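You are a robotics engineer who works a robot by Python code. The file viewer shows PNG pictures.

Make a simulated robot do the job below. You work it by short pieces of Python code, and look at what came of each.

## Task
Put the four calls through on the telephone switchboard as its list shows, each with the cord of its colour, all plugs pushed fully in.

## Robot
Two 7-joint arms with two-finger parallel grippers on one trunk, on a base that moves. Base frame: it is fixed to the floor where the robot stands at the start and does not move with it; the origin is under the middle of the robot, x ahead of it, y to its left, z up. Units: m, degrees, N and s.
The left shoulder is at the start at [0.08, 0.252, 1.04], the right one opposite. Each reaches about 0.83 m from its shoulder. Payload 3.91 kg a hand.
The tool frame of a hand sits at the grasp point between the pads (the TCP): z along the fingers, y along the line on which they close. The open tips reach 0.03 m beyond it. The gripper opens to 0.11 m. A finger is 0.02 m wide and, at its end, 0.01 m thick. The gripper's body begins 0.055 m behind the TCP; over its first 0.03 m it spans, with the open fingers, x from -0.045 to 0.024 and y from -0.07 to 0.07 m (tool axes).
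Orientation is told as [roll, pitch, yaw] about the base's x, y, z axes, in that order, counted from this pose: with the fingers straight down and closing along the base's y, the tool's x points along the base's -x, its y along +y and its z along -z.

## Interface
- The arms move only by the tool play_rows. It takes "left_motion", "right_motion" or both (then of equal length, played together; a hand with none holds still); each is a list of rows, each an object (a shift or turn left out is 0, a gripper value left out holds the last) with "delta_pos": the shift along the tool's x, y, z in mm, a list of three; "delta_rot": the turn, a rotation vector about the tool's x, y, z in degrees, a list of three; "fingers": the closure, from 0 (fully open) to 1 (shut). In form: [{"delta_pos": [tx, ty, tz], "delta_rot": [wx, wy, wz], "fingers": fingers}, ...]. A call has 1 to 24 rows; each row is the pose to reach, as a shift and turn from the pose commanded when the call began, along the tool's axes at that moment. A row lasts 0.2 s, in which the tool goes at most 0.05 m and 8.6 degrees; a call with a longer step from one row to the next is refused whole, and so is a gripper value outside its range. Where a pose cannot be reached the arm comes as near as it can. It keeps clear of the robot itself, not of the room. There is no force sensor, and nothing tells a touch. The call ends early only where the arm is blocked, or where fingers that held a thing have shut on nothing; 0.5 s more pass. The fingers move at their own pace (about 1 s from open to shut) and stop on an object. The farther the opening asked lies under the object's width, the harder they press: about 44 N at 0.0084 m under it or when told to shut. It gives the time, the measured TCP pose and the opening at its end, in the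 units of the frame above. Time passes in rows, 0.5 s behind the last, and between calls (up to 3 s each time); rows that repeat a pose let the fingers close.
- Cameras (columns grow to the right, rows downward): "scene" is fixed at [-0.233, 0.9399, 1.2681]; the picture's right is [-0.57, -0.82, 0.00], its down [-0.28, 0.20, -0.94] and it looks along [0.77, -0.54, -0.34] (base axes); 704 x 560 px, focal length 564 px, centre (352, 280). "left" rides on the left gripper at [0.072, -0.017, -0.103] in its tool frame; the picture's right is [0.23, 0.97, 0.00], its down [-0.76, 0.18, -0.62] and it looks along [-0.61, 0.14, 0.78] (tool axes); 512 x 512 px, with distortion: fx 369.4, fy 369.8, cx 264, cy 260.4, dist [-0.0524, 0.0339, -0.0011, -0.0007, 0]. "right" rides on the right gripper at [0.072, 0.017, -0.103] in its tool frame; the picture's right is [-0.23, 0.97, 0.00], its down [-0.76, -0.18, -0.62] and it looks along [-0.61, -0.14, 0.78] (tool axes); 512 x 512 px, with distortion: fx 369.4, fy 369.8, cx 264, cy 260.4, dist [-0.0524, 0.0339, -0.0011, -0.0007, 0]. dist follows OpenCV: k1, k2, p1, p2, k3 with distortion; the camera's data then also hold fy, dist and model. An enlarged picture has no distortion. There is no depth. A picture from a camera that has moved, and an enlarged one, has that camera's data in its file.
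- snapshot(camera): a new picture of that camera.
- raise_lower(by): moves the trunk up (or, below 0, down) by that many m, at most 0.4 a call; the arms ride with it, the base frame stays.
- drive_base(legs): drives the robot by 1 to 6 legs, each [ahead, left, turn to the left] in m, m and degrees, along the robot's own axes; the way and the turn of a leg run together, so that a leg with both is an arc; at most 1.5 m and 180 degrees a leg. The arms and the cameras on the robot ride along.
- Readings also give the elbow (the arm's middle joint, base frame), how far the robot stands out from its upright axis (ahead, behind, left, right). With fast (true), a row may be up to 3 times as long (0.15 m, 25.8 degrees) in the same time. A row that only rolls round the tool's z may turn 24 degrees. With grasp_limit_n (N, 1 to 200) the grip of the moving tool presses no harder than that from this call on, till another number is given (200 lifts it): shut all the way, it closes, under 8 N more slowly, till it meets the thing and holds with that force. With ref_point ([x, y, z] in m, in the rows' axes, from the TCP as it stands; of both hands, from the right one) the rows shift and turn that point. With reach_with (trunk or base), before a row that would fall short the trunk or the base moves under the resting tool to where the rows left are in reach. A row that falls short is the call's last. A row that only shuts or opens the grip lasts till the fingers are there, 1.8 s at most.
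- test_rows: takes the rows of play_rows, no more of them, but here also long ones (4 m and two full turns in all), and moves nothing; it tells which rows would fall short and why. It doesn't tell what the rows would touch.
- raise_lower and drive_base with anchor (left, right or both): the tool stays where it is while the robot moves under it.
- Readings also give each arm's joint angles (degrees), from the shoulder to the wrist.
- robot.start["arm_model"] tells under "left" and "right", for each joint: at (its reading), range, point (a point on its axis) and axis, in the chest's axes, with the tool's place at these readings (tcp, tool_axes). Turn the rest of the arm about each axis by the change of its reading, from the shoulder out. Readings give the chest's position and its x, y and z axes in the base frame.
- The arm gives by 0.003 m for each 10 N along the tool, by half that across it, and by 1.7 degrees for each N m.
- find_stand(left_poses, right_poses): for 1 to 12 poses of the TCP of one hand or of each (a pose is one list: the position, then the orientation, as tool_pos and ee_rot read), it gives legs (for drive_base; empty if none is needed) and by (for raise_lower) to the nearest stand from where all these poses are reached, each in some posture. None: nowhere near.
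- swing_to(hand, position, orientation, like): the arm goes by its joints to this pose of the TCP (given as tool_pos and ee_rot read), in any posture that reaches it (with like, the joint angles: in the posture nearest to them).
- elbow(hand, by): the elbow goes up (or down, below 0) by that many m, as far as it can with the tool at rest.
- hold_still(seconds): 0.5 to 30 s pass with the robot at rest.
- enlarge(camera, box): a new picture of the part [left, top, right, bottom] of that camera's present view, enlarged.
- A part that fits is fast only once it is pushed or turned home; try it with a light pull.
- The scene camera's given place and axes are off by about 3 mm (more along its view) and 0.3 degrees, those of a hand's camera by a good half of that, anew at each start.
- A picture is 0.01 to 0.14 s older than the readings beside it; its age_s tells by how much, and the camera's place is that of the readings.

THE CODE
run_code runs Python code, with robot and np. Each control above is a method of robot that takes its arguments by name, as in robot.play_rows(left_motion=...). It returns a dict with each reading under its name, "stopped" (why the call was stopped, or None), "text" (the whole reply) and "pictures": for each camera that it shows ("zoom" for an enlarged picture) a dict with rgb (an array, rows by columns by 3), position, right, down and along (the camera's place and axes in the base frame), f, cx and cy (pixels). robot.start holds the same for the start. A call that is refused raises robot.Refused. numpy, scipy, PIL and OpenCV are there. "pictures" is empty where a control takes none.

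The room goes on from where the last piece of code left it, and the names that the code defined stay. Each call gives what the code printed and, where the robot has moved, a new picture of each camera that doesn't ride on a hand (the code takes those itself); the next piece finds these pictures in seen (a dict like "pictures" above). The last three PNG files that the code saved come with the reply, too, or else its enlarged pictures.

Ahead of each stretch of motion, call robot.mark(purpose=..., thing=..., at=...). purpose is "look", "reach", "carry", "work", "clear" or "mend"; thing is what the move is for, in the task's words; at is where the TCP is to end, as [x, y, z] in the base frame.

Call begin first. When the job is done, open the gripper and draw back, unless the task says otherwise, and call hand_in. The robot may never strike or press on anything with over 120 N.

Request:
begin()

```text
The code runs in /workdir/runs/start0.
time: 0.0
left_tool_pos: [0.3002, 0.3992, 1.0919]
left_ee_rot: [-0.1, -0.1, 0.1]
left_grip_width: 0.1099
left_joint angles: [59.7, 122.2, 4.3, 123.4, 132.9, -98.7, 30.4]
left_elbow: [0.0272, 0.5325, 1.2152]
right_tool_pos: [0.3606, 0.0636, 1.0455]
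right_ee_rot: [0.0, 0.0, -0.1]
right_grip_width: 0.1101
right_joint angles: [136.4, -0.6, -67.8, 98.2, -73.2, 109.3, -75.9]
right_elbow: [0.4019, -0.2233, 1.1263]
trunk travel left (down, up): [-0.302, 0.213]
robot x, y, heading: [-0.0004, -0.001, 0.0]
stands out: [0.468, 0.315, 0.613, 0.315]
chest position: [0.0625, -0.0003, 1.052]
chest axes: [[0.8337, 0.0, -0.5522], [0.0, 1.0, 0.0], [0.5522, 0.0, 0.8337]]
at 0 s; pictures: scene
```

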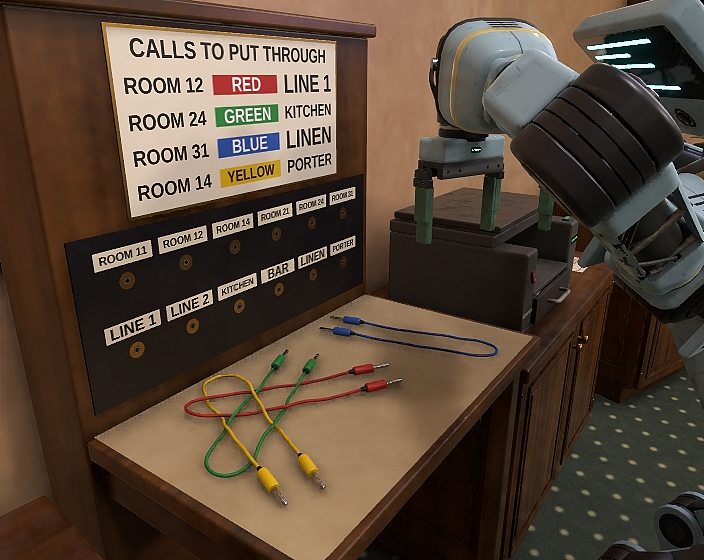

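```python
from PIL import Image
import json
print(robot.start.keys())
print(robot.start['text'])
print(robot.start['arm_model'])
for k,v in robot.start['pictures']['scene'].items():
    if k!='rgb': print(k,v)
L=robot.snapshot(camera='left'); R=robot.snapshot(camera='right')
print(L['text']); print(R['text'])
Image.fromarray(L['pictures']['left']['rgb']).save('l.png')
Image.fromarray(R['pictures']['right']['rgb']).save('r.png')
for k,v in L['pictures']['left'].items():
    if k!='rgb': print(k,v)
z=robot.enlarge(camera='scene',box=[60,160,380,420])
Image.fromarray(z['pictures']['zoom']['rgb']).save('z.png')
for k,v in z['pictures']['zoom'].items():
    if k!='rgb': print(k,v)
```

```text
dict_keys(['stopped', 'text', 'time', 'left_tool_pos', 'left_ee_rot', 'left_grip_width', 'left_joint angles', 'left_elbow', 'right_tool_pos', 'right_ee_rot', 'right_grip_width', 'right_joint angles', 'right_elbow', 'trunk travel left (down, up)', 'robot x, y, heading', 'stands out', 'chest position', 'chest axes', 'pictures', 'arm_model'])
time: 0.0
left_tool_pos: [0.3002, 0.3992, 1.0919]
left_ee_rot: [-0.1, -0.1, 0.1]
left_grip_width: 0.1099
left_joint angles: [59.7, 122.2, 4.3, 123.4, 132.9, -98.7, 30.4]
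left_elbow: [0.0272, 0.5325, 1.2152]
right_tool_pos: [0.3606, 0.0636, 1.0455]
right_ee_rot: [0.0, 0.0, -0.1]
right_grip_width: 0.1101
right_joint angles: [136.4, -0.6, -67.8, 98.2, -73.2, 109.3, -75.9]
right_elbow: [0.4019, -0.2233, 1.1263]
trunk travel left (down, up): [-0.302, 0.213]
robot x, y, heading: [-0.0004, -0.001, 0.0]
stands out: [0.468, 0.315, 0.613, 0.315]
chest position: [0.0625, -0.0003, 1.052]
chest axes: [[0.8337, 0.0, -0.5522], [0.0, 1.0, 0.0], [0.5522, 0.0, 0.8337]]
{'left': {'at': [59.74, 122.17, 4.35, 123.4, 132.86, -98.73, 30.45], 'range': [[-66.0, 170.0], [-23.0, 147.0], [-147.0, 147.0], [2.0, 144.0], [-164.0, 164.0], [-115.0, 115.0], [-172.0, 172.0]], 'point': [[0.02, 0.182, 0.0], [0.02, 0.252, 0.0], [-0.0259, 0.3365, 0.0268], [-0.1197, 0.5325, 0.1161], [-0.0622, 0.5039, 0.1964], [0.0686, 0.3995, 0.3214], [0.0991, 0.3995, 0.2756]], 'axis': [[0.0, -1.0, 0.0], [0.5039, 0.0, 0.8638], [0.4599, -0.8465, -0.2683], [0.7673, 0.5309, -0.3598], [-0.6263, 0.4997, -0.5984], [-0.4208, -0.8628, -0.28], [-0.5536, -0.0002, 0.8328]], 'slides': [False, False, False, False, False, False, False], 'tcp': [0.1738, 0.3996, 0.1632], 'tool_axes': [[-0.8328, -0.0015, -0.5536], [-0.0014, 1.0, -0.0006], [0.5536, 0.0002, -0.8328]]}, 'right': {'at': [136.36, -0.56, -67.82, 98.18, -73.24, 109.31, -75.87], 'range': [[-66.0, 170.0], [-23.0, 147.0], [-147.0, 147.0], [2.0, 144.0], [-164.0, 164.0], [-115.0, 115.0], [-172.0, 172.0]], 'point': [[0.02, -0.182, 0.0], [0.02, -0.252, 0.0], [0.0889, -0.251, 0.0723], [0.2413, -0.221, 0.2485], [0.2237, -0.1268, 0.2856], [0.1454, 0.0644, 0.3166], [0.1758, 0.0644, 0.2708]], 'axis': [[0.0, -1.0, 0.0], [0.7237, 0.0, -0.6901], [0.69, 0.0097, 0.7237], [-0.6677, -0.3775, 0.6417], [-0.3748, 0.9151, 0.1484], [-0.8084, -0.2443, -0.5356], [0.5523, 0.0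, -0.8337]], 'slides': [False, False, False, False, False, False, False], 'tcp': [0.2504, 0.0644, 0.1582], 'tool_axes': [[-0.8337, -0.0001, -0.5523], [-0.0001, 1.0, 0.0], [0.5523, 0.0, -0.8337]]}}
position [-0.233   0.9399  1.2681]
right [-0.5734 -0.8193  0.    ]
down [-0.2785  0.195  -0.9404]
along [ 0.7705 -0.5393 -0.34  ]
f 563.8
cx 352.0
cy 280.0
age_s 0.099
taken
taken
position [0.2269 0.3821 1.1949]
right [-2.285e-01  9.735e-01  2.000e-04]
down [0.7601 0.1783 0.6248]
along [ 0.6083  0.1429 -0.7807]
f 369.4
cx 264.0
cy 260.4
fy 369.8
dist [-0.0524  0.0339 -0.0011 -0.0007  0.    ]
model radial
age_s 0.029
position [-0.233   0.9399  1.2681]
right [-0.5734 -0.8193  0.    ]
down [-0.2785  0.195  -0.9404]
along [ 0.7705 -0.5393 -0.34  ]
f 1214.4
cx 636.3
cy 258.5
age_s 0.099
at 0 s; pictures: l.png, r.png, z.png
```

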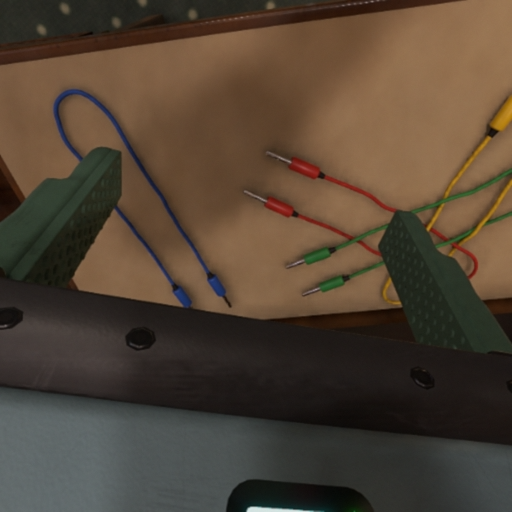

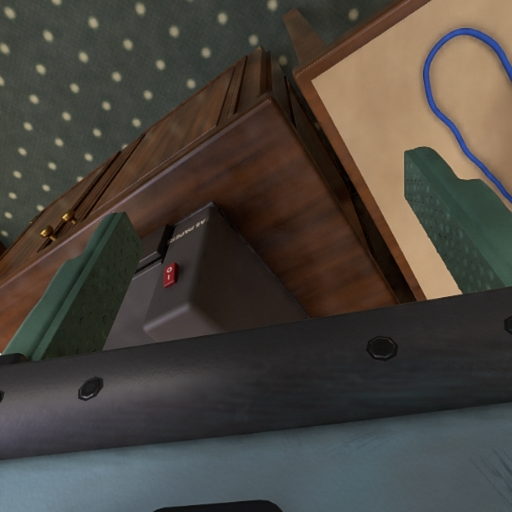

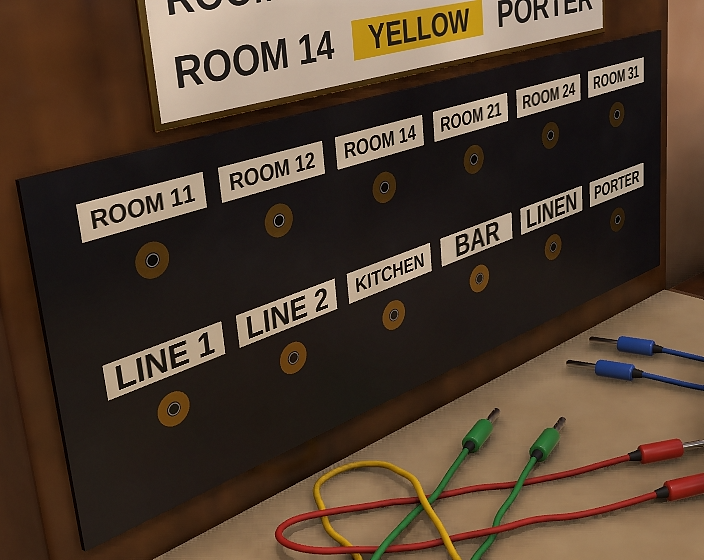

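```python
import cv2
from scipy.spatial.transform import Rotation as Rot
def ray(c,u,v):
    x=(u-c['cx'])/c['f']; y=(v-c['cy'])/c.get('fy',c['f'])
    if 'dist' in c and c['dist'] is not None:
        p=cv2.undistortPoints(np.array([[[x,y]]],float),np.eye(3),np.array(c['dist'],float))[0,0]; x,y=p
    d=np.array(c['along'])+x*np.array(c['right'])+y*np.array(c['down'])
    return np.array(c['position'],float),d/np.linalg.norm(d)
def proj(c,P):
    d=np.array(P,float)-c['position']; z=d@c['along']; x=d@c['right']/z; y=d@c['down']/z
    if 'dist' in c and c['dist'] is not None:
        k1,k2,p1,p2,k3=c['dist']; r2=x*x+y*y; k=1+k1*r2+k2*r2*r2
        x,y=x*k+2*p1*x*y+p2*(r2+2*x*x), y*k+p1*(r2+2*y*y)+2*p2*x*y
    return np.array([c['cx']+c['f']*x,c['cy']+c.get('fy',c['f'])*y])
def tri(*rs):
    A=np.zeros((3,3));b=np.zeros(3)
    for o,d in rs:
        M=np.eye(3)-np.outer(d,d);A+=M;b+=M@o
    P=np.linalg.solve(A,b)
    return P,[float(np.linalg.norm(np.cross(P-o,d))) for o,d in rs]
def onz(c,u,v,z):
    o,d=ray(c,u,v); return o+d*(z-o[2])/d[2]
def zoom(cam,box,name=None):
    z=robot.enlarge(camera=cam,box=[int(b) for b in box])['pictures']['zoom']
    if name: Image.fromarray(z['rgb']).save(name)
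    return z
np.set_printoptions(precision=4,suppress=True)
S0=robot.start['pictures']['scene']; L0=L['pictures']['left']; R0=R['pictures']['right']
zs1=zoom('scene',[260,300,420,420],'a.png')
zl1=zoom('left',[160,130,360,330],'b.png')
zs2=zoom('scene',[170,360,350,520],'c.png')
for z in (zs1,zl1,zs2): print(z['rgb'].shape,z['f'],z['cx'],z['cy'],z.get('dist'))
```

```text
(560, 704, 3) 2480.9 404.8 -72.0 None
(512, 512, 3) 937.8 266.1 333.7 None
(560, 704, 3) 1973.4 674.0 -280.0 None
at 0 s; pictures: a.png, b.png, c.png
```

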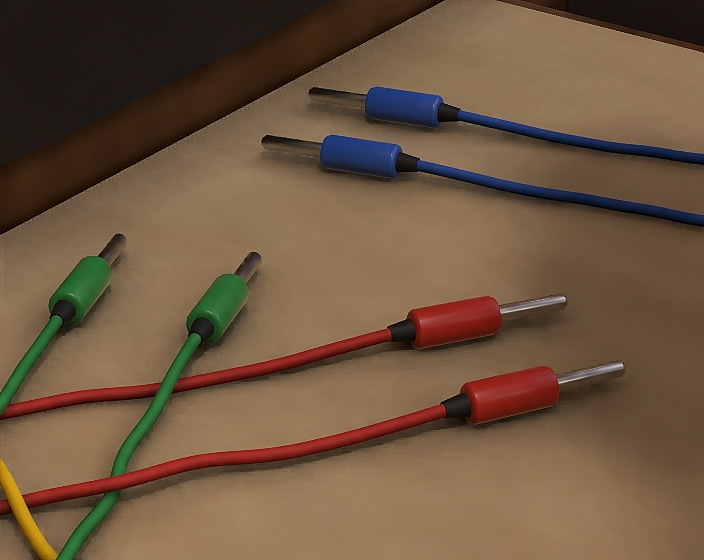

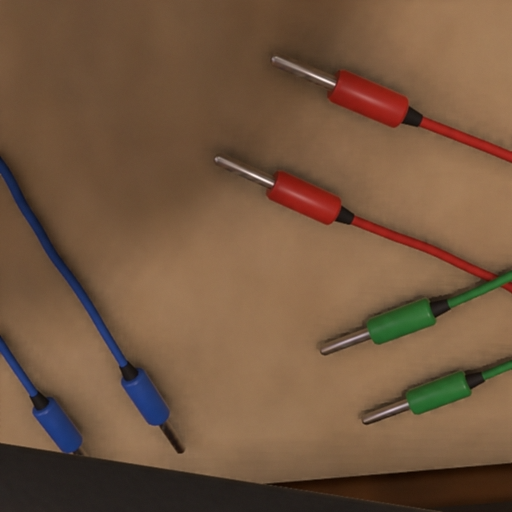

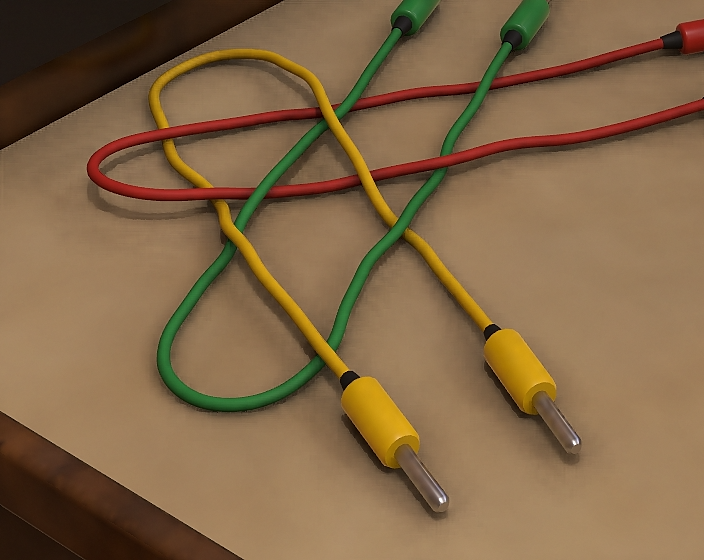

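```python
pairs={'redA tip':((622,367),(273,61)),'redA boot':((443,409),(421,121)),
'redB tip':((566,300),(215,159)),'redB boot':((389,333),(353,220)),
'grnA tip':((256,255),(320,350)),'grnA boot':((199,334),(448,304)),
'grnB tip':((122,237),(362,419)),'grnB boot':((59,318),(483,376)),
'bluA tip':((262,143),(182,452)),'bluA boot':((418,165),(125,366)),
'bluB boot':((459,115),(36,395))}
for k,(a,b) in pairs.items():
    print(k,*tri(ray(zs1,*a),ray(zl1,*b)))
zs3=zoom('scene',[180,365,300,460],'a.png')
zl2=zoom('left',[370,80,512,320],'b.png')
zs4=zoom('scene',[90,20,350,220],'c.png')
```

```text
redA tip [0.3779 0.4193 0.8103] [0.003500749487236835, 0.003500749487237011]
redA boot [0.3902 0.49   0.8108] [0.0027066764434896446, 0.002706676443489656]
redB tip [0.4289 0.4045 0.8108] [0.0033262831552790433, 0.0033262831552791595]
redB boot [0.4456 0.475  0.8114] [0.0029216231235251696, 0.002921623123525165]
grnA tip [0.5281 0.4816 0.8107] [0.002188878799903656, 0.0021888787999039074]
grnA boot [0.4813 0.5356 0.814 ] [0.00243831342459061, 0.0024383134245905894]
grnB tip [0.5713 0.518  0.8112] [0.0019078311598031156, 0.001907831159803279]
grnB boot [0.5238 0.5714 0.8128] [0.0022550174994090816, 0.0022550174994093253]
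bluA tip [0.6188 0.4232 0.8109] [0.003450576537227729, 0.0034505765372276434]
bluA boot [0.5598 0.3816 0.8119] [0.003843418733436039, 0.003843418733436003]
bluB boot [0.5911 0.337  0.8124] [0.003948323559680225, 0.003948323559680283]
at 0 s; pictures: a.png, b.png, c.png
```

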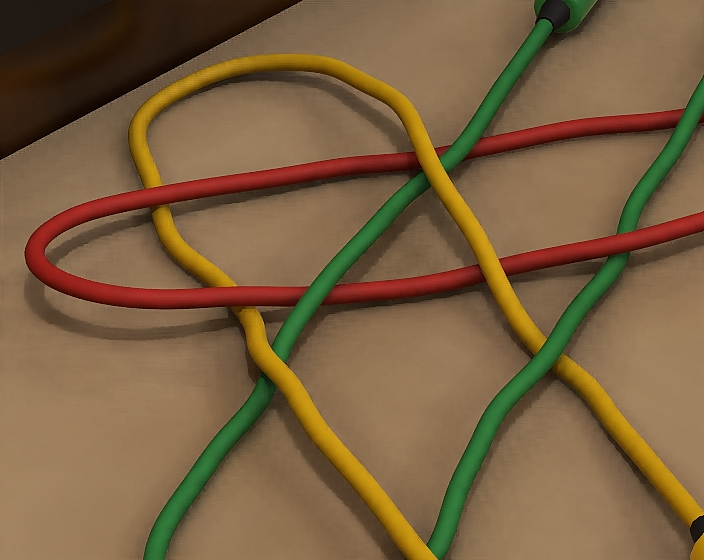

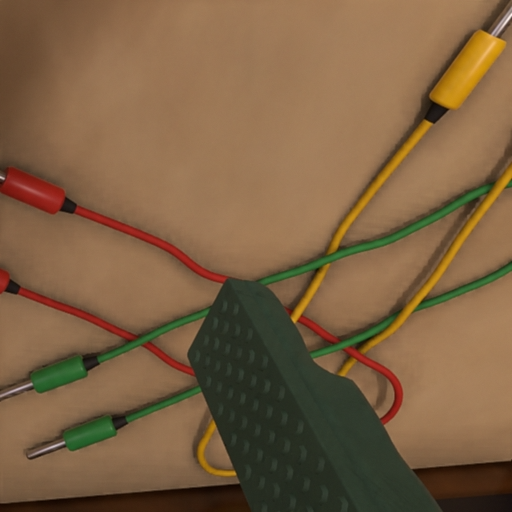

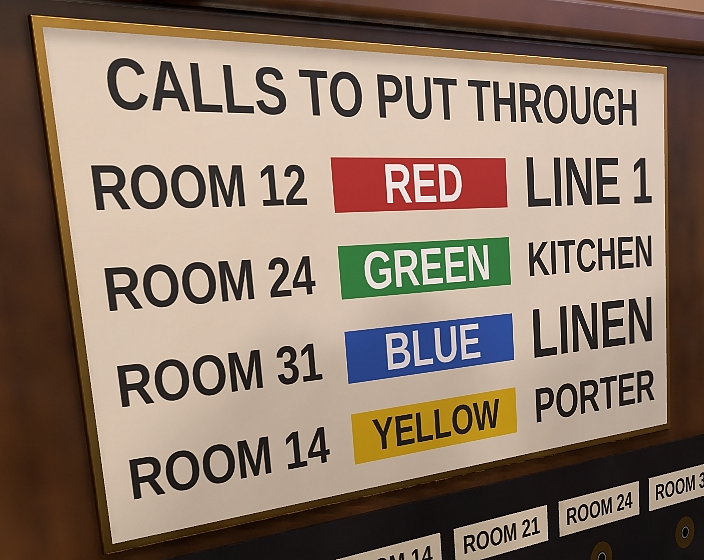

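```python
for k,p in {'LB':(95,438),'RB':(366,295),'RF':(533,338),'F2':(330,558),'L2':(270,558)}.items(): print(k,onz(S0,*p,0.803))
za=zoom('scene',[80,230,220,380],'a.png')
zb=zoom('scene',[200,195,320,335],'b.png')
zc=zoom('scene',[280,175,400,305],'c.png')
for z in (za,zb,zc): print(z['rgb'].shape,z['f'],z['cx'],z['cy'])
```

```text
LB [0.502  0.8542 0.803 ]
RB [0.7212 0.2334 0.803 ]
RF [0.361  0.1068 0.803 ]
F2 [0.1464 0.7019 0.803 ]
L2 [0.1817 0.7524 0.803 ]
(560, 704, 3) 2105.0 1106.1 186.7
(560, 704, 3) 2255.3 720.0 340.0
(560, 704, 3) 2428.8 403.7 452.3
at 0 s; pictures: a.png, b.png, c.png
```

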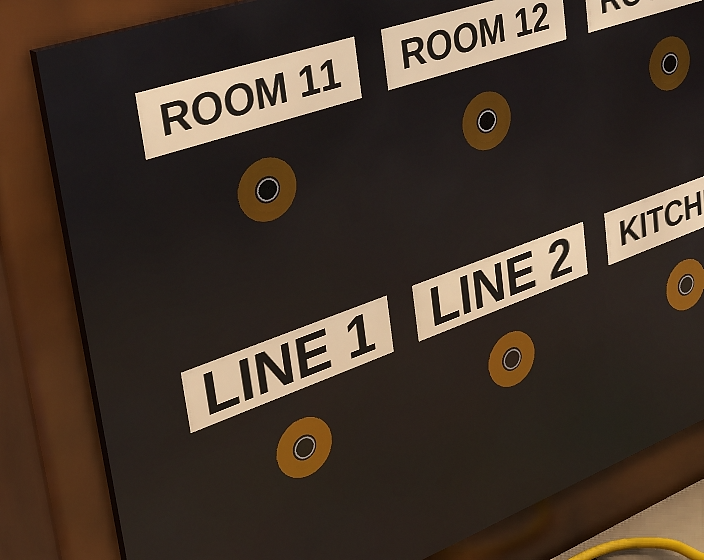

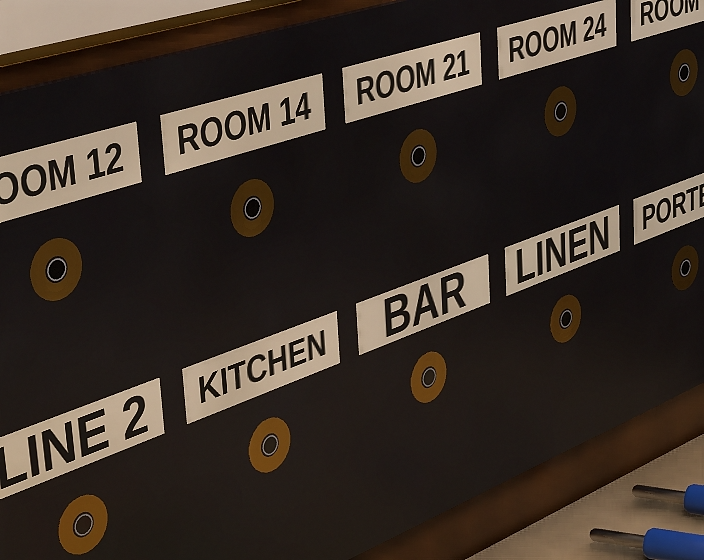

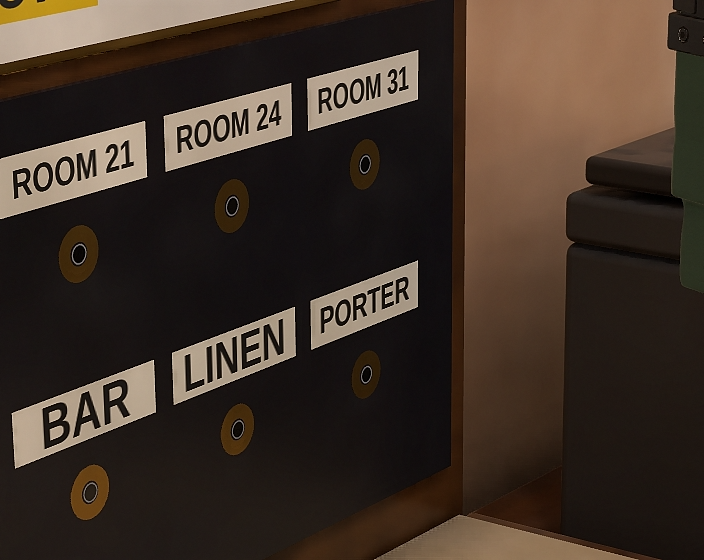

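```python
from scipy.optimize import least_squares
from scipy import ndimage as ndi
names=[['R11','R12','R14','R21','R24','R31'],['LINE1','LINE2','KITCHEN','BAR','LINEN','PORTER']]
px0={'R11':(127,281),'R12':(186,262),'R14':(235,247),'R21':(276,234),'R24':(312,223),'R31':(343,213),
'LINE1':(137,350),'LINE2':(193,326),'KITCHEN':(239,306),'BAR':(279,289),'LINEN':(313,275),'PORTER':(343,262)}
def ringfit(z,guess=None):
    im=cv2.GaussianBlur(z['rgb'].astype(np.float32),(0,0),1.0)
    s=im[...,0]-im[...,2]
    H,W=s.shape
    if guess is None: guess=(W/2,H/2)
    m=(s>20)&(im[...,2]<0.6*im[...,0])
    f=ndi.binary_fill_holes(m)
    lab,n=ndi.label(f)
    best=None
    for i in range(1,n+1):
        a=(lab==i)
        if a.sum()<300: continue
        cy,cx=ndi.center_of_mass(a); d=np.hypot(cx-guess[0],cy-guess[1])
        if best is None or d<best[0]: best=(d,a)
    a=best[1]
    th=np.median(s[a&m])/2
    a2=ndi.binary_fill_holes((s>th)&ndi.binary_dilation(a,iterations=4))
    cs,_=cv2.findContours(a2.astype(np.uint8),cv2.RETR_EXTERNAL,cv2.CHAIN_APPROX_NONE)
    c=max(cs,key=len)
    return cv2.fitEllipse(c)
def nrm(z,u,v): return np.array([(u-z['cx'])/z['f'],(v-z['cy'])/z['f']])
jobs={}
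for k,(u,v) in px0.items():
    z=zoom('scene',[u-58,v-46,u+58,v+46], 'a.png' if k=='LINE1' else ('b.png' if k=='R12' else None))
    e=ringfit(z)
    jobs[k]=nrm(z,e[0][0]+.5,e[0][1]+.5)
    print(k,np.round(e[0],1),np.round(e[1],1),z['f'],z['cx'],z['cy'],jobs[k]*563.8+[352,280])
def jackP(p,r,c,D=0.755):
    yaw,t0,dt,z0,dz=p[:5]
    n=np.array([np.cos(yaw),np.sin(yaw),0]);t=np.array([-n[1],n[0],0])
    return n*D+t*(t0-c*dt)+np.array([0,0,z0-r*dz])
def res(p):
    return np.concatenate([(proj(S0,jackP(p,r,c))-(jobs[names[r][c]]*563.8+[352,280])) for r in range(2) for c in range(6)])
s=least_squares(res,[0.34,0.53,0.09,1.0,0.09]); print(np.degrees(s.x[0]),s.x,np.abs(s.fun).max())
zg=zoom('scene',[400,120,570,255],'c.png'); print(zg['f'],zg['cx'],zg['cy'])
```

```text
R11 [353.1 278.2] [ 91.1 107.1] 3421.9 1717.5 273.9 [127.2741 280.7894]
R12 [351.6 281.7] [76.  96.4] 3421.9 1359.4 389.2 [186.032  262.3777]
R14 [351.7 279.5] [64.  88.5] 3421.9 1062.1 480.3 [235.0358 246.9925]
R21 [354.6 279.3] [54.5 81.8] 3421.9 813.2 559.2 [276.5184 233.9621]
R24 [352.  278.3] [46.8 76. ] 3421.9 594.8 625.9 [312.079  222.8154]
R31 [351.2 280.3] [40.6 70.9] 3421.9 406.6 686.6 [342.9476 213.1415]
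LINE1 [352.7 278.5] [ 81.1 105.6] 3421.9 1656.8 -144.8 [137.2101 349.8225]
LINE2 [350.  280.3] [69.4 94. ] 3421.9 1317.0 0.8 [192.7524 326.1255]
KITCHEN [353.9 281. ] [59.3 85.5] 3421.9 1037.8 122.2 [239.3972 306.2492]
BAR [352.4 281.3] [51.1 79. ] 3421.9 795.0 225.4 [279.1541 289.2858]
LINEN [353.9 277.7] [44.6 73.7] 3421.9 588.7 310.3 [313.3882 274.7103]
PORTER [352.9 279.2] [38.7 68.5] 3421.9 406.6 389.2 [343.2377 261.9553]
19.56069864971209 [0.3414 0.5581 0.098  1.0091 0.1033] 0.06731844488780325
2334.9 -198.8 663.1
at 0 s; pictures: b.png, a.png, c.png
```

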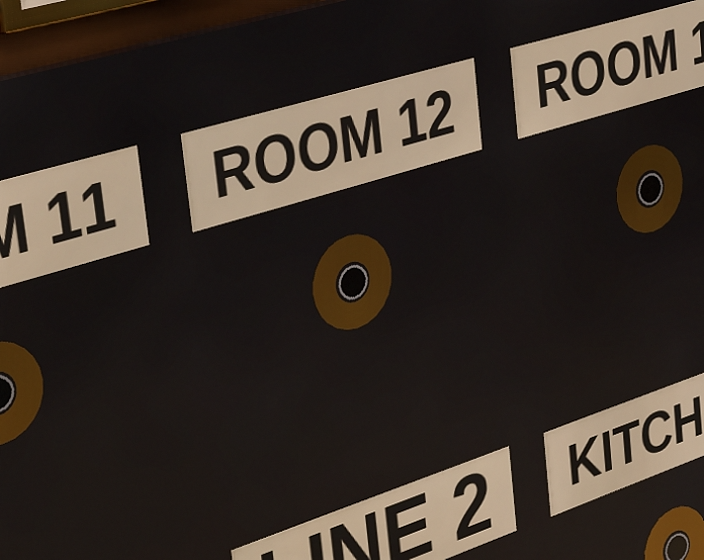

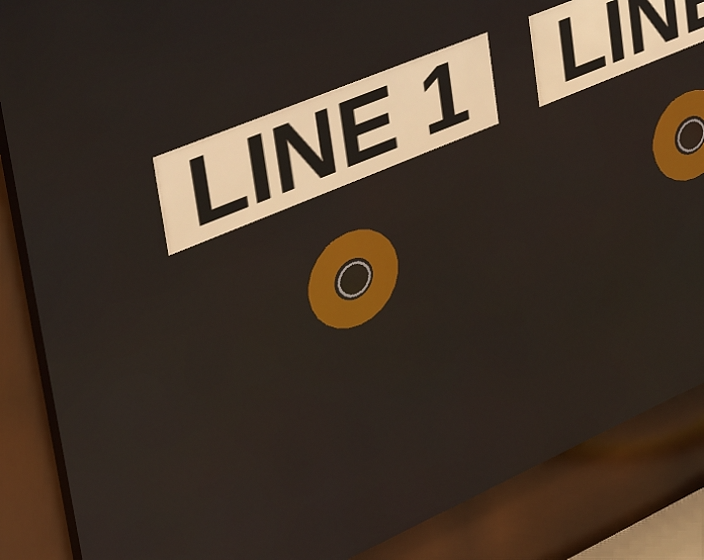

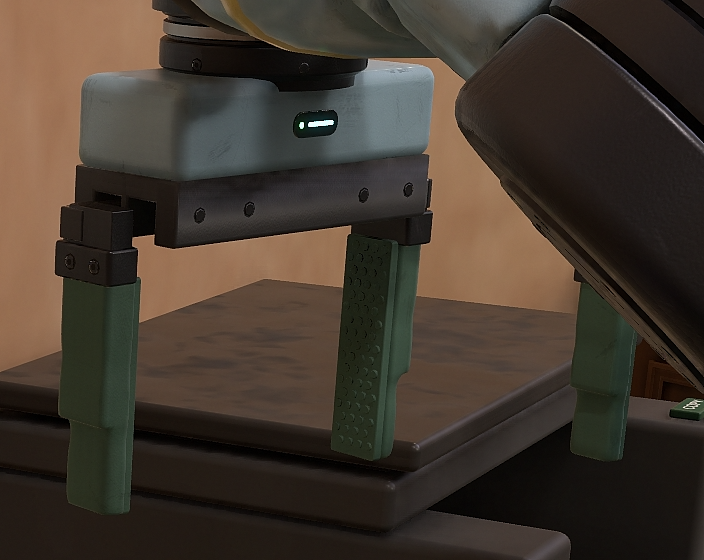

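```python
R00=np.diag([-1.,1,-1])
def Rof(rpy): return Rot.from_euler('xyz',rpy,degrees=True).as_matrix()@R00
def rpyof(R): return Rot.from_matrix(R@R00).as_euler('xyz',degrees=True)
def pose(r,h='left'): return np.array(r[h+'_tool_pos'],float),Rof(r[h+'_ee_rot'])
pL,RL=pose(robot.start); pR,RR=pose(robot.start,'right')
print(repr(robot.start['left_tool_pos']),repr(robot.start['left_ee_rot']), repr(L0['position']), L.keys())
print(RL.T@(L0['position']-pL),RL.T@L0['right'],RL.T@L0['down'],RL.T@L0['along'])
def drawfing(z,p,R,w,im=None):
    if im is None: im=z['rgb'].copy()
    for sg in (1,-1):
        for x in (-.01,.01):
            for y in (0,.01):
                q=proj(z,p+R@np.array([x,sg*(w/2+y),0.03]))
                cv2.circle(im,tuple(np.round(q-.5).astype(int)),2,(255,0,0),-1)
    return im
zg=zoom('scene',[400,170,516,262]); Image.fromarray(drawfing(zg,pL,RL,.11)).save('a.png')
zf1=zoom('left',[60,120,160,220]); zf2=zoom('left',[350,190,450,290])
Image.fromarray(np.hstack([drawfing(zf1,pL,RL,.11),drawfing(zf2,pL,RL,.11)])).save('b.png')
zw=zoom('scene',[400,0,704,260],'c.png')
```

```text
[0.3002, 0.3992, 1.0919] [-0.1, -0.1, 0.1] array([0.2269, 0.3821, 1.1949]) dict_keys(['stopped', 'text', 'taken', 'pictures'])
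[ 0.0731 -0.0172 -0.1031] [ 0.2268  0.9739 -0.0023] [-0.7615  0.1759 -0.6238] [-0.6072  0.1432  0.7815]
at 0 s; pictures: a.png, b.png, c.png
```

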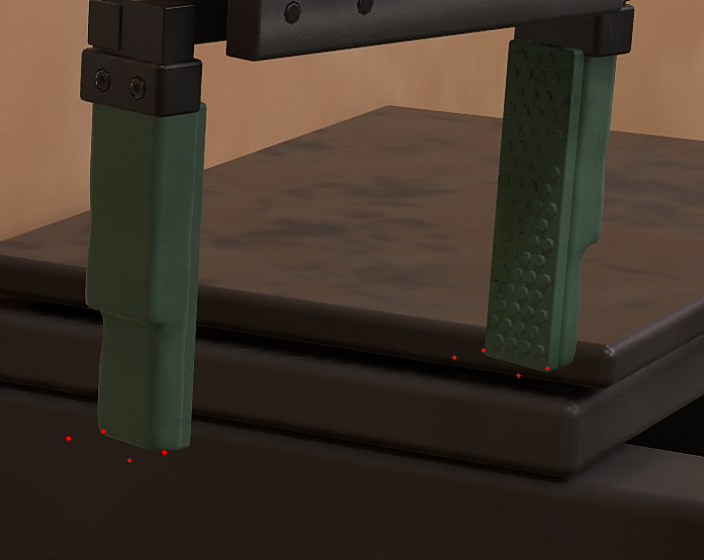

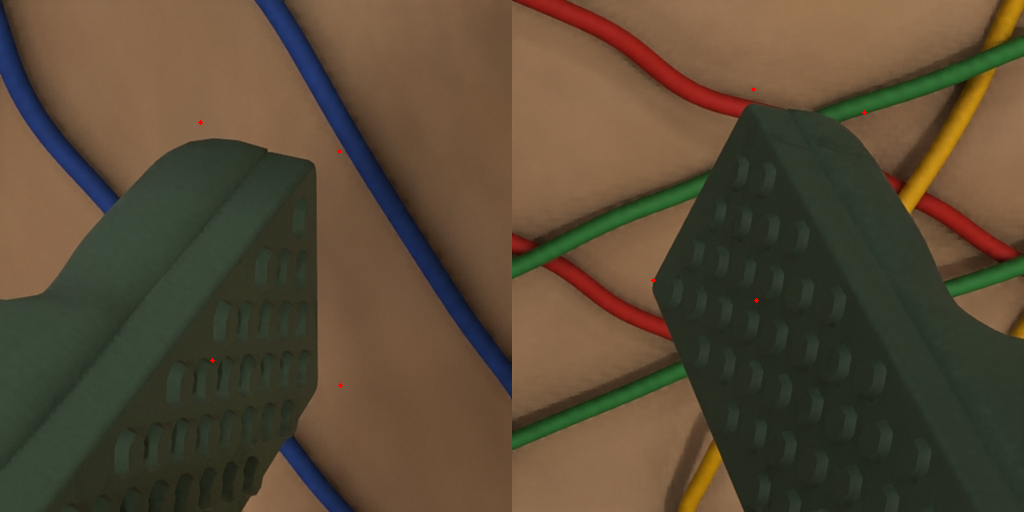

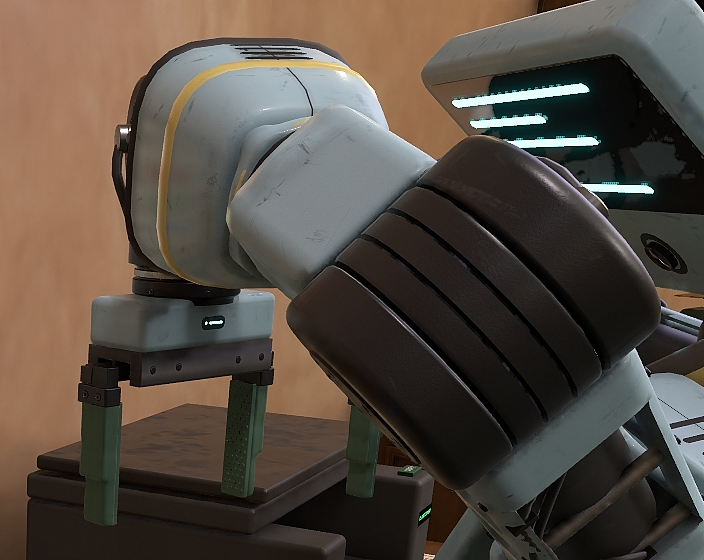

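```python
# nominal hand camera in tool frame
CT=np.array([0.072,-0.017,-0.103])
CR=np.array([RL.T@L0['right'],RL.T@L0['down'],RL.T@L0['along']]).T
u_,s_,vt=np.linalg.svd(CR); CR=u_@vt
CT=RL.T@(L0['position']-pL)
def camR(c):
    M=np.array([c['right'],c['down'],c['along']],float).T
    u_,s_,vt=np.linalg.svd(M); return u_@vt
CAL={'scene':np.zeros(6),'left':np.zeros(6)}
def fix(c,which,cal=None):
    d=(cal or CAL)[which]; M=camR(c); c2=dict(c)
    c2['position']=np.array(c['position'])+M@d[:3]
    M2=M@Rot.from_rotvec(d[3:]).as_matrix()
    c2['right'],c2['down'],c2['along']=M2.T
    return c2
OBS=[] # (name, which, cam, uv, sigma px)
def slim(c): return {k:v for k,v in c.items() if k!='rgb'}
for k,(a,b) in pairs.items():
    OBS.append((k,'scene',slim(zs1),np.array(a)+.5,2.5)); OBS.append((k,'left',slim(zl1),np.array(b)+.5,1.5))
KN={}
for nm,(x,sg) in {'f++':(1,1),'f-+':(-1,1),'f+-':(1,-1),'f--':(-1,-1)}.items():
    KN[nm]=pL+RL@np.array([x*.01,sg*.0555,0.03])
OBS+= [('f++','scene',slim(zg),np.array([190,449]),4),('f+-','scene',slim(zg),np.array([548,371]),4),('f--','scene',slim(zg),np.array([484,352]),4),
('f++','left',slim(zf2),np.array([750-512,102]),5),('f-+','left',slim(zf2),np.array([652-512,288]),5),('f+-','left',slim(zf1),np.array([316,160]),5),('f--','left',slim(zf1),np.array([317,390]),5)]
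def BA(verbose=True):
    global CAL,PTS
    free=sorted({o[0] for o in OBS if o[0] not in KN})
    x0=[np.zeros(12)]+[tri(*[ray(o[2],*o[3]) for o in OBS if o[0]==k])[0] for k in free]
    x0=np.concatenate(x0)
    def f(x):
        cal={'scene':x[:6],'left':x[6:12]}; P=dict(KN); P.update({k:x[12+3*i:15+3*i] for i,k in enumerate(free)})
        r=[x[:3]/[.003,.003,.005],x[3:6]/np.radians(.3),x[6:9]/.002,x[9:12]/np.radians(.2)]
        for k,w,c,uv,s in OBS: r.append((proj(fix(c,w,cal),P[k])-uv)/s)
        return np.concatenate(r)
    s=least_squares(f,x0,x_scale=1e-3); x=s.x
    CAL={'scene':x[:6],'left':x[6:12]}; PTS={k:x[12+3*i:15+3*i] for i,k in enumerate(free)}
    print('scene',x[:3],np.degrees(x[3:6]),'left',x[6:9],np.degrees(x[9:12]),'rms',np.sqrt(np.mean(s.fun**2)),np.abs(s.fun).max())
    if verbose:
        for k in free: print(k,PTS[k])
BA()
Sc=fix(S0,'scene')
YAW=np.radians(19.5); N=np.array([np.cos(YAW),np.sin(YAW),0]); T=np.array([-N[1],N[0],0]); Z=np.array([0,0,1.])
def B(P): return np.array([P@N,P@T,P[2]])
def W(n,t,z): return n*N+t*T+z*Z
zp=np.median([p[2] for p in PTS.values()]); print(zp)
for k,p in {'LB':(95,438),'RB':(366,295),'RF':(533,338),'F2':(330,558),'L2':(270,558)}.items(): print(k,B(onz(Sc,*p,zp-.008)))
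def topview(name,zh=None,cam=None):
    zh=zh or zp-0.004
    z=cam or fix(zoom('scene',[80,270,460,560]),'scene')
    s=1400; ts=0.66-np.arange(int(.70*s))/s; ns=0.78-np.arange(int(.42*s))/s
    tt,nn=np.meshgrid(ts,ns)
    P=nn[...,None]*N+tt[...,None]*T+zh*Z-z['position']
    d=P@z['along']; u=z['cx']+z['f']*(P@z['right'])/d-.5; v=z['cy']+z['f']*(P@z['down'])/d-.5
    im=cv2.remap(z['rgb'],u.astype(np.float32),v.astype(np.float32),cv2.INTER_CUBIC)
    for t in np.arange(0,.66,.1):
        x=int((0.66-t)*s); cv2.line(im,(x,0),(x,12),(255,255,255),1); cv2.putText(im,'%.1f'%t,(x-12,26),0,.45,(255,255,255),1)
    for n in np.arange(.4,.78,.1):
        y=int((0.78-n)*s); cv2.line(im,(0,y),(12,y),(255,255,255),1); cv2.putText(im,'%.1f'%n,(14,y+4),0,.45,(255,255,255),1)
    Image.fromarray(im).save(name)
topview('a.png')
zy=zoom('scene',[235,430,351,522],'b.png'); print(zy['f'],zy['cx'],zy['cy'])
zr=zoom('left',[240,140,330,230],'c.png'); print(zr['f'],zr['cx'],zr['cy'])
```

```text
scene [-0.0004  0.0013  0.0015] [ 0.0446 -0.4087 -0.0153] left [ 0.001  -0.0005  0.0007] [ 0.1005 -0.0036  0.069 ] rms 0.3699702603014252 1.3622545124741456
bluA boot [0.5657 0.3842 0.8075]
bluA tip [0.6256 0.426  0.8061]
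bluB boot [0.5981 0.339  0.8075]
grnA boot [0.4846 0.5392 0.8109]
grnA tip [0.5324 0.4849 0.8069]
grnB boot [0.5276 0.5753 0.8095]
grnB tip [0.5761 0.5216 0.8072]
redA boot [0.3926 0.4933 0.8084]
redA tip [0.3804 0.4224 0.8081]
redB boot [0.4488 0.4783 0.8085]
redB tip [0.432  0.4075 0.808 ]
0.8079976255952608
LB [0.7662 0.6401 0.8   ]
RB [ 0.7694 -0.0209  0.8   ]
RF [ 0.3853 -0.0208  0.8   ]
F2 [0.3776 0.6132 0.8   ]
L2 [0.4277 0.6494 0.8   ]
3421.9 710.1 -909.5
2087.5 136.2 683.7
at 0 s; pictures: a.png, b.png, c.png
```

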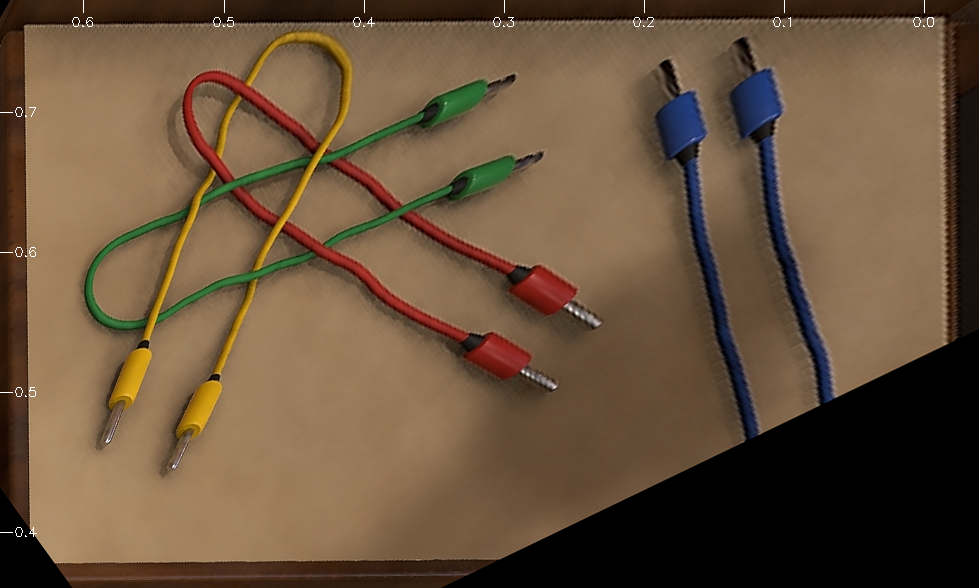

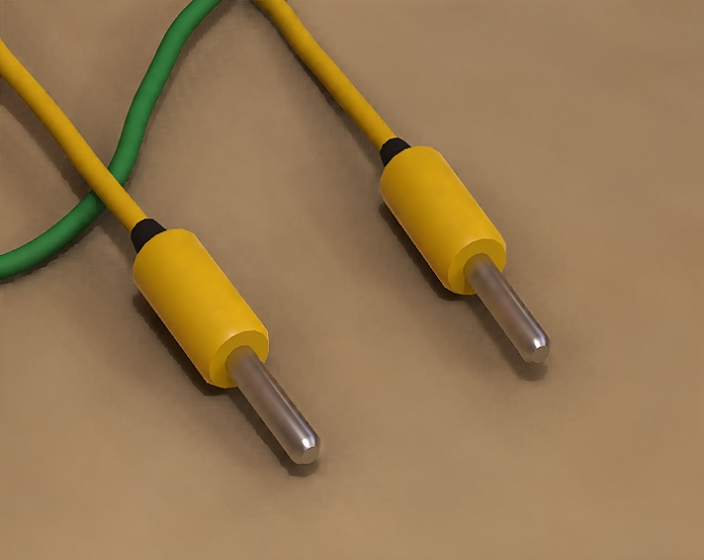

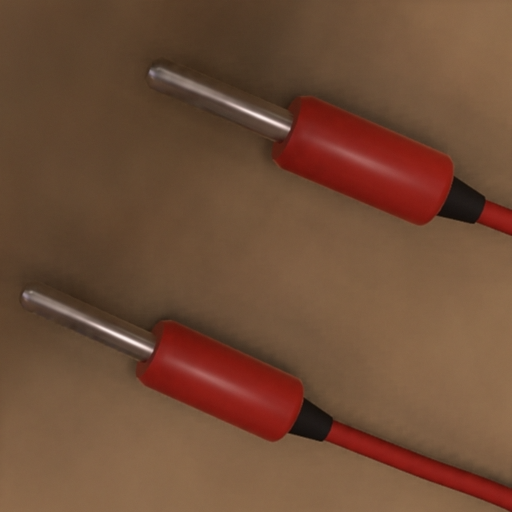

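```python
print(RR.T@(R0['position']-pR),R0['position'],R0['right'],R0['down'],R0['along'])
L1=robot.snapshot(camera='left')['pictures']['left']; print(L1['position'],L1['along'])
AM=robot.start['arm_model']['left']
def chest(r): return np.array(r['chest position']),np.array(r['chest axes']).T
def FK(q,ch,AM=AM):
    R=np.eye(3);p=np.zeros(3);pts=[]
    for i in range(7):
        a=np.array(AM['axis'][i]);a/=np.linalg.norm(a);o=np.array(AM['point'][i])
        pts.append(ch[0]+ch[1]@(R@o+p))
        Ri=Rot.from_rotvec(a*np.radians(q[i]-AM['at'][i])).as_matrix()
        p=p+R@(o-Ri@o);R=R@Ri
    return ch[0]+ch[1]@(R@np.array(AM['tcp'])+p),ch[1]@R@np.array(AM['tool_axes']).T,pts
CH=chest(robot.start); q0=np.array(AM['at']); print(FK(q0,CH)[:2])
RNG=np.array(AM['range'])
def IK(p,R,q,ch,w=1e-4):
    def f(x):
        P,Q,_=FK(x,ch); return np.concatenate([P-p,.2*Rot.from_matrix(Q@R.T).as_rotvec(),w*(x-q)*.1])
    s=least_squares(f,np.clip(q,RNG[:,0]+1.1,RNG[:,1]-1.1),bounds=(RNG[:,0]+1,RNG[:,1]-1)); return s.x,np.linalg.norm(s.fun[:6])
TILT=30.
def Rg(yaw,tilt=TILT): return Rof([0,-tilt,yaw])
print(Rg(0))
D=0.762
def res(p):
    return np.concatenate([(proj(Sc,jackP(p,r,c,D))-(jobs[names[r][c]]*563.8+[352,280])) for r in range(2) for c in range(6)])
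s=least_squares(res,[0.34,0.53,0.09,1.0,0.09]); print(np.degrees(s.x[0]),s.x,np.abs(s.fun).max())
JP=s.x
J={names[r][c]:jackP(JP,r,c,D) for r in range(2) for c in range(6)}
ZD=0.800
def grasp(tip,boot,tilt=TILT,clear=0.0015,back=0.054):
    a=tip-boot;a[2]=0;a/=np.linalg.norm(a);yaw=np.degrees(np.arctan2(a[1],a[0]))
    R=Rg(yaw,tilt); low=(tip+boot)/2+a*(0.036-back); low[2]=ZD+clear
    return low-R@np.array([.01,0,.03]),R,yaw
for k in ['redA','redB','grnA','grnB','bluA']:
    p,R,y=grasp(PTS[k+' tip'],PTS[k+' boot']); q,e=IK(p,R,q0,CH); print(k,p,round(y,1),q.round(0),round(e,4),B(FK(q,CH)[2][3]))
for k in ['LINE1','R12','KITCHEN','R24','PORTER','R31']:
    p=J[k]-N*.033+Z*.0245; q,e=IK(p,Rg(19.5),q0,CH); print(k,p,q.round(0),round(e,4),B(FK(q,CH)[2][3]))
for k,(a,b) in {'Y1':((.445,.538),(.513,.504)),'Y2':((.46,.585),(.535,.555))}.items():
    p,R,y=grasp(W(*a,.808),W(*b,.808))
    for q7 in (-150,150):
        qq=q0.copy();qq[6]=q7;q,e=IK(p,R,qq,CH); print(k,p,round(y,1),q.round(0),round(e,4),B(FK(q,CH)[2][3]))
```

```text
[ 0.0731  0.0175 -0.103 ] [0.2875 0.0812 1.1485] [ 0.227   0.9739 -0.0017] [ 0.7617 -0.1764  0.6235] [ 0.6068 -0.1429 -0.7819]
[0.2269 0.3821 1.1949] [ 0.6083  0.1429 -0.7807]
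(array([0.2975, 0.3993, 1.0921]), array([[-1.    , -0.0015,  0.0017],
       [-0.0015,  1.    ,  0.0002],
       [-0.0017,  0.0003, -1.    ]]))
[[-0.866  0.     0.5  ]
 [ 0.     1.     0.   ]
 [-0.5    0.    -0.866]]
19.882784830809648 [0.347  0.5582 0.0978 1.0087 0.1032] 0.15630119030922174
redA [0.3906 0.4819 0.8325] -99.8 [ 46.  94. -23.  99. 122. -81. -98.] 0.0 [0.2931 0.5164 1.0569]
redB [0.446  0.4666 0.8325] -103.3 [  63.   70.  -19.   89.  103. -103.  -91.] 0.0 [0.3411 0.4754 0.9494]
grnA [0.4924 0.5303 0.8325] -48.7 [ 47.  81. -12.  89. 104. -72. -51.] 0.0 [0.3082 0.5054 0.9908]
grnB [0.5355 0.5665 0.8325] -47.9 [ 70.  70. -22.  73.  95. -83. -57.] 0.0 [0.3524 0.4697 0.9566]
bluA [0.5757 0.3912 0.8325] 34.9 [-16. 137.  24. 107.  73. -49. 100.] 0.0 [0.4296 0.3457 1.1825]
LINE1 [0.4956 0.7731 0.9301] [ 84.  77. -23.  57.  72. -79.  -9.] 0.0 [0.3435 0.4874 1.009 ]
R12 [0.5289 0.6811 1.0332] [ 18. 117.   7.  70. 115. -60.   6.] 0.0 [0.3225 0.465  1.1831]
KITCHEN [0.5622 0.5891 0.9301] [ 82.  72. -26.  88.  63. -85.  24.] 0.0 [0.3624 0.4693 0.9828]
R24 [0.6287 0.4052 1.0332] [  3. 146.  18.  88. 118. -49.  45.] 0.0 [0.3741 0.3241 1.2699]
PORTER [0.6619 0.3132 0.9301] [-18. 146.  39.  90.  94. -52.  69.] 0.0 [0.4413 0.2917 1.1998]
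R31 [0.6619 0.3132 1.0332] [-12. 146.  45.  83. 102. -63.  59.] 0.0 [0.4218 0.2968 1.2282]
Y1 [0.3018 0.648  0.8325] 172.9 [  44.   99.  -28.   99.   90. -102. -171.] 0.0564 [0.2869 0.5163 1.0851]
Y1 [0.3018 0.648  0.8325] 172.9 [ 23. 108. -18.  89. 103. -92. 167.] 0.0 [0.3079 0.4967 1.1286]
Y2 [0.303  0.7024 0.8325] 177.7 [  36.  101.  -24.   90.   90.  -97. -171.] 0.0758 [0.2918 0.5127 1.0942]
Y2 [0.303  0.7024 0.8325] 177.7 [  48.   88.  -19.   73.   79. -113.  160.] 0.0 [0.3011 0.5127 1.0247]
at 0 s; pictures: none, as the robot has not moved
```

```python
from scipy.interpolate import PchipInterpolator
ST={'p':pL.copy(),'R':RL.copy(),'ang':np.array([0.,0,0]),'f':0.0,'r':robot.start}
def Rang(a): # yaw, tilt, roll about the horizontal forward axis
    return Rot.from_euler('z',a[0],degrees=True).as_matrix()@Rot.from_euler('x',a[2],degrees=True).as_matrix()@Rof([0,-a[1],0])
def plan(wps,vl=0.042,va=8.0,ramp=2.0):
    X=[np.r_[ST['p'],ST['ang'],ST['f']]]
    for p,a,f in wps: X.append(np.r_[p,X[-1][3:6] if a is None else a,X[-1][6] if f is None else f])
    X=np.array(X)
    def cost(a,b): return max(np.linalg.norm(a[:3]-b[:3])/vl,np.degrees(Rot.from_matrix(Rang(a[3:6]).T@Rang(b[3:6])).magnitude())/va,1e-4)
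    u=np.r_[0,np.cumsum([cost(X[i],X[i+1])**.75 for i in range(len(X)-1)])]
    sp=PchipInterpolator(u,X); uu=np.linspace(0,u[-1],300); Y=sp(uu)
    s=np.r_[0,np.cumsum([cost(Y[i],Y[i+1]) for i in range(299)])]
    n=max(2,int(np.ceil(s[-1]+ramp))); v=np.minimum(1,np.minimum((np.arange(n)+.7)/ramp,(n-np.arange(n)-.5)/ramp))
    while v.sum()<s[-1]:
        n+=1; v=np.minimum(1,np.minimum((np.arange(n)+.7)/ramp,(n-np.arange(n)-.5)/ramp))
    return sp(np.interp(np.cumsum(v)/v.sum()*s[-1],s,uu))
def rows(Y):
    return [{'delta_pos':(ST['R'].T@(y[:3]-ST['p'])*1000).tolist(),'delta_rot':Rot.from_matrix(ST['R'].T@Rang(y[3:6])).as_rotvec(degrees=True).tolist(),'fingers':float(np.clip(y[6],0,1))} for y in Y]
def play(Y,**kw):
    k=int(np.ceil(len(Y)/24))
    for C in np.array_split(np.array(Y),k):
        r=robot.play_rows(left_motion=rows(C),**kw); y=C[-1]
        ST.update(p=y[:3].copy(),R=Rang(y[3:6]),ang=y[3:6].copy(),f=y[6],r=r)
        p,R=pose(r)
        print('t',r['time'],'n',len(C),'B',B(p),'err mm',(B(p-ST['p'])*1000).round(1),'deg',B(Rot.from_matrix(R@ST['R'].T).as_rotvec(degrees=True)).round(2),'w',r['left_grip_width'],'q',r['left_joint angles'],'elb',B(np.array(r['left_elbow'])).round(2))
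        if r['stopped']: print('STOPPED',r['text']); raise RuntimeError('stopped')
    return r
def go(wps,vl=0.042,va=8.0,ramp=2.0,**kw): return play(plan(wps,vl,va,ramp),**kw)
def test(Y):
    Y=np.array(Y); idx=np.unique(np.linspace(0,len(Y)-1,min(24,len(Y))).round().astype(int)); t=robot.test_rows(left_motion=rows(Y[idx])); print(t['text']); return t
FO=1-0.042/0.11
pg,Rgp,yw=grasp(PTS['redA tip'],PTS['redA boot'])
Y=plan([(pg+Z*.045,[yw,TILT,0],FO)]); print(len(Y)); t=test(Y); print({k:v for k,v in t.items() if k!='text'})
```

```text
16
every row is in reach
{'stopped': None, 'every row is in reach': '', 'pictures': {}}
at 0 s; pictures: scene
```

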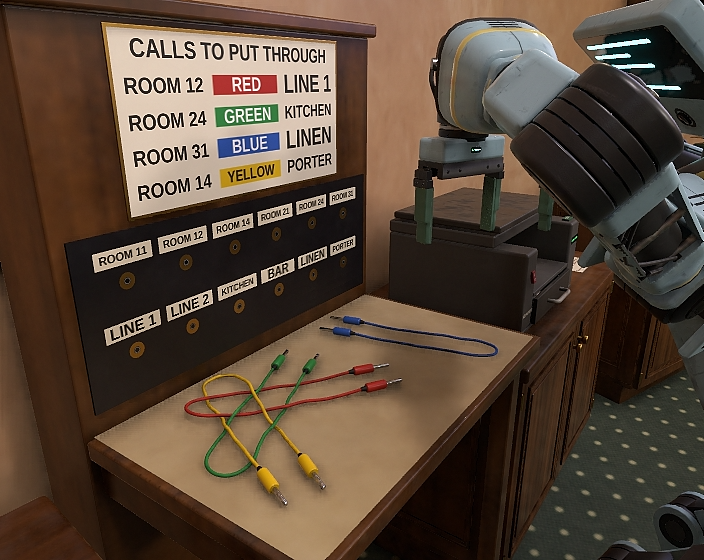

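```python
robot.mark(purpose='reach',thing='first plug of the red cord',at=pg.tolist())
r=play(Y)
def snap(name='l.png'):
    c=robot.snapshot(camera='left')['pictures']['left']
    if name: Image.fromarray(c['rgb']).save(name)
    return c
L1=snap()
print(r['text'])
def zoomat(cam,c,P,half):
    u,v=proj(fix(c,cam),P)
    if cam=='left':
        u=np.clip(u,half,512-half);v=np.clip(v,half,512-half)
        return zoom(cam,[u-half,v-half,u+half,v+half])
    u=np.clip(u,half,704-half);v=np.clip(v,half*.8,560-half*.8)
    return zoom(cam,[u-half,v-half*.795,u+half,v+half*.795])
def dots(z,which,Ps,im=None,col=(0,255,255)):
    im=z['rgb'].copy() if im is None else im; zc=fix(z,which)
    for P in Ps: cv2.circle(im,tuple(np.round(proj(zc,P)-.5).astype(int)),2,col,-1)
    return im
z1=zoomat('left',L1,(PTS['redA tip']+PTS['redA boot'])/2,70)
Image.fromarray(dots(z1,'left',PTS.values())).save('a.png')
p1,R1=pose(r)
zs=zoomat('scene',S0,p1-Z*.04,60); Image.fromarray(drawfing(fix(zs,'scene'),p1,R1,r['left_grip_width'])).save('b.png')
```

```text
t 3.7 n 16 B [0.5294 0.3275 0.8763] err mm [ 0.3  3.7 -1.2] deg [0.26 0.05 0.15] w 0.0436 q [84.3, 93.0, -52.3, 99.7, 121.4, -89.8, -92.8] elb [0.29 0.52 1.05]
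time: 3.7
left_tool_pos: [0.3897, 0.4854, 0.8763]
left_ee_rot: [-0.2, -29.8, -99.5]
left_grip_width: 0.0436
left_joint angles: [84.3, 93.0, -52.3, 99.7, 121.4, -89.8, -92.8]
left_elbow: [0.0966, 0.5843, 1.0492]
right_tool_pos: [0.3607, 0.0636, 1.0455]
right_ee_rot: [0.0, 0.0, -0.1]
right_grip_width: 0.1101
right_joint angles: [136.4, -0.6, -67.8, 98.2, -73.2, 109.3, -75.9]
right_elbow: [0.4019, -0.2233, 1.1263]
left joints allow a turn about the tool's z of: [80.0, -260.0]
trunk travel left (down, up): [-0.302, 0.213]
robot x, y, heading: [-0.0004, -0.001, 0.0]
stands out: [0.468, 0.315, 0.667, 0.315]
chest position: [0.0626, -0.0003, 1.052]
chest axes: [[0.8337, 0.0, -0.5523], [0.0, 1.0, 0.0], [0.5523, 0.0, 0.8337]]
at 4 s; pictures: scene, l.png, a.png, b.png
```

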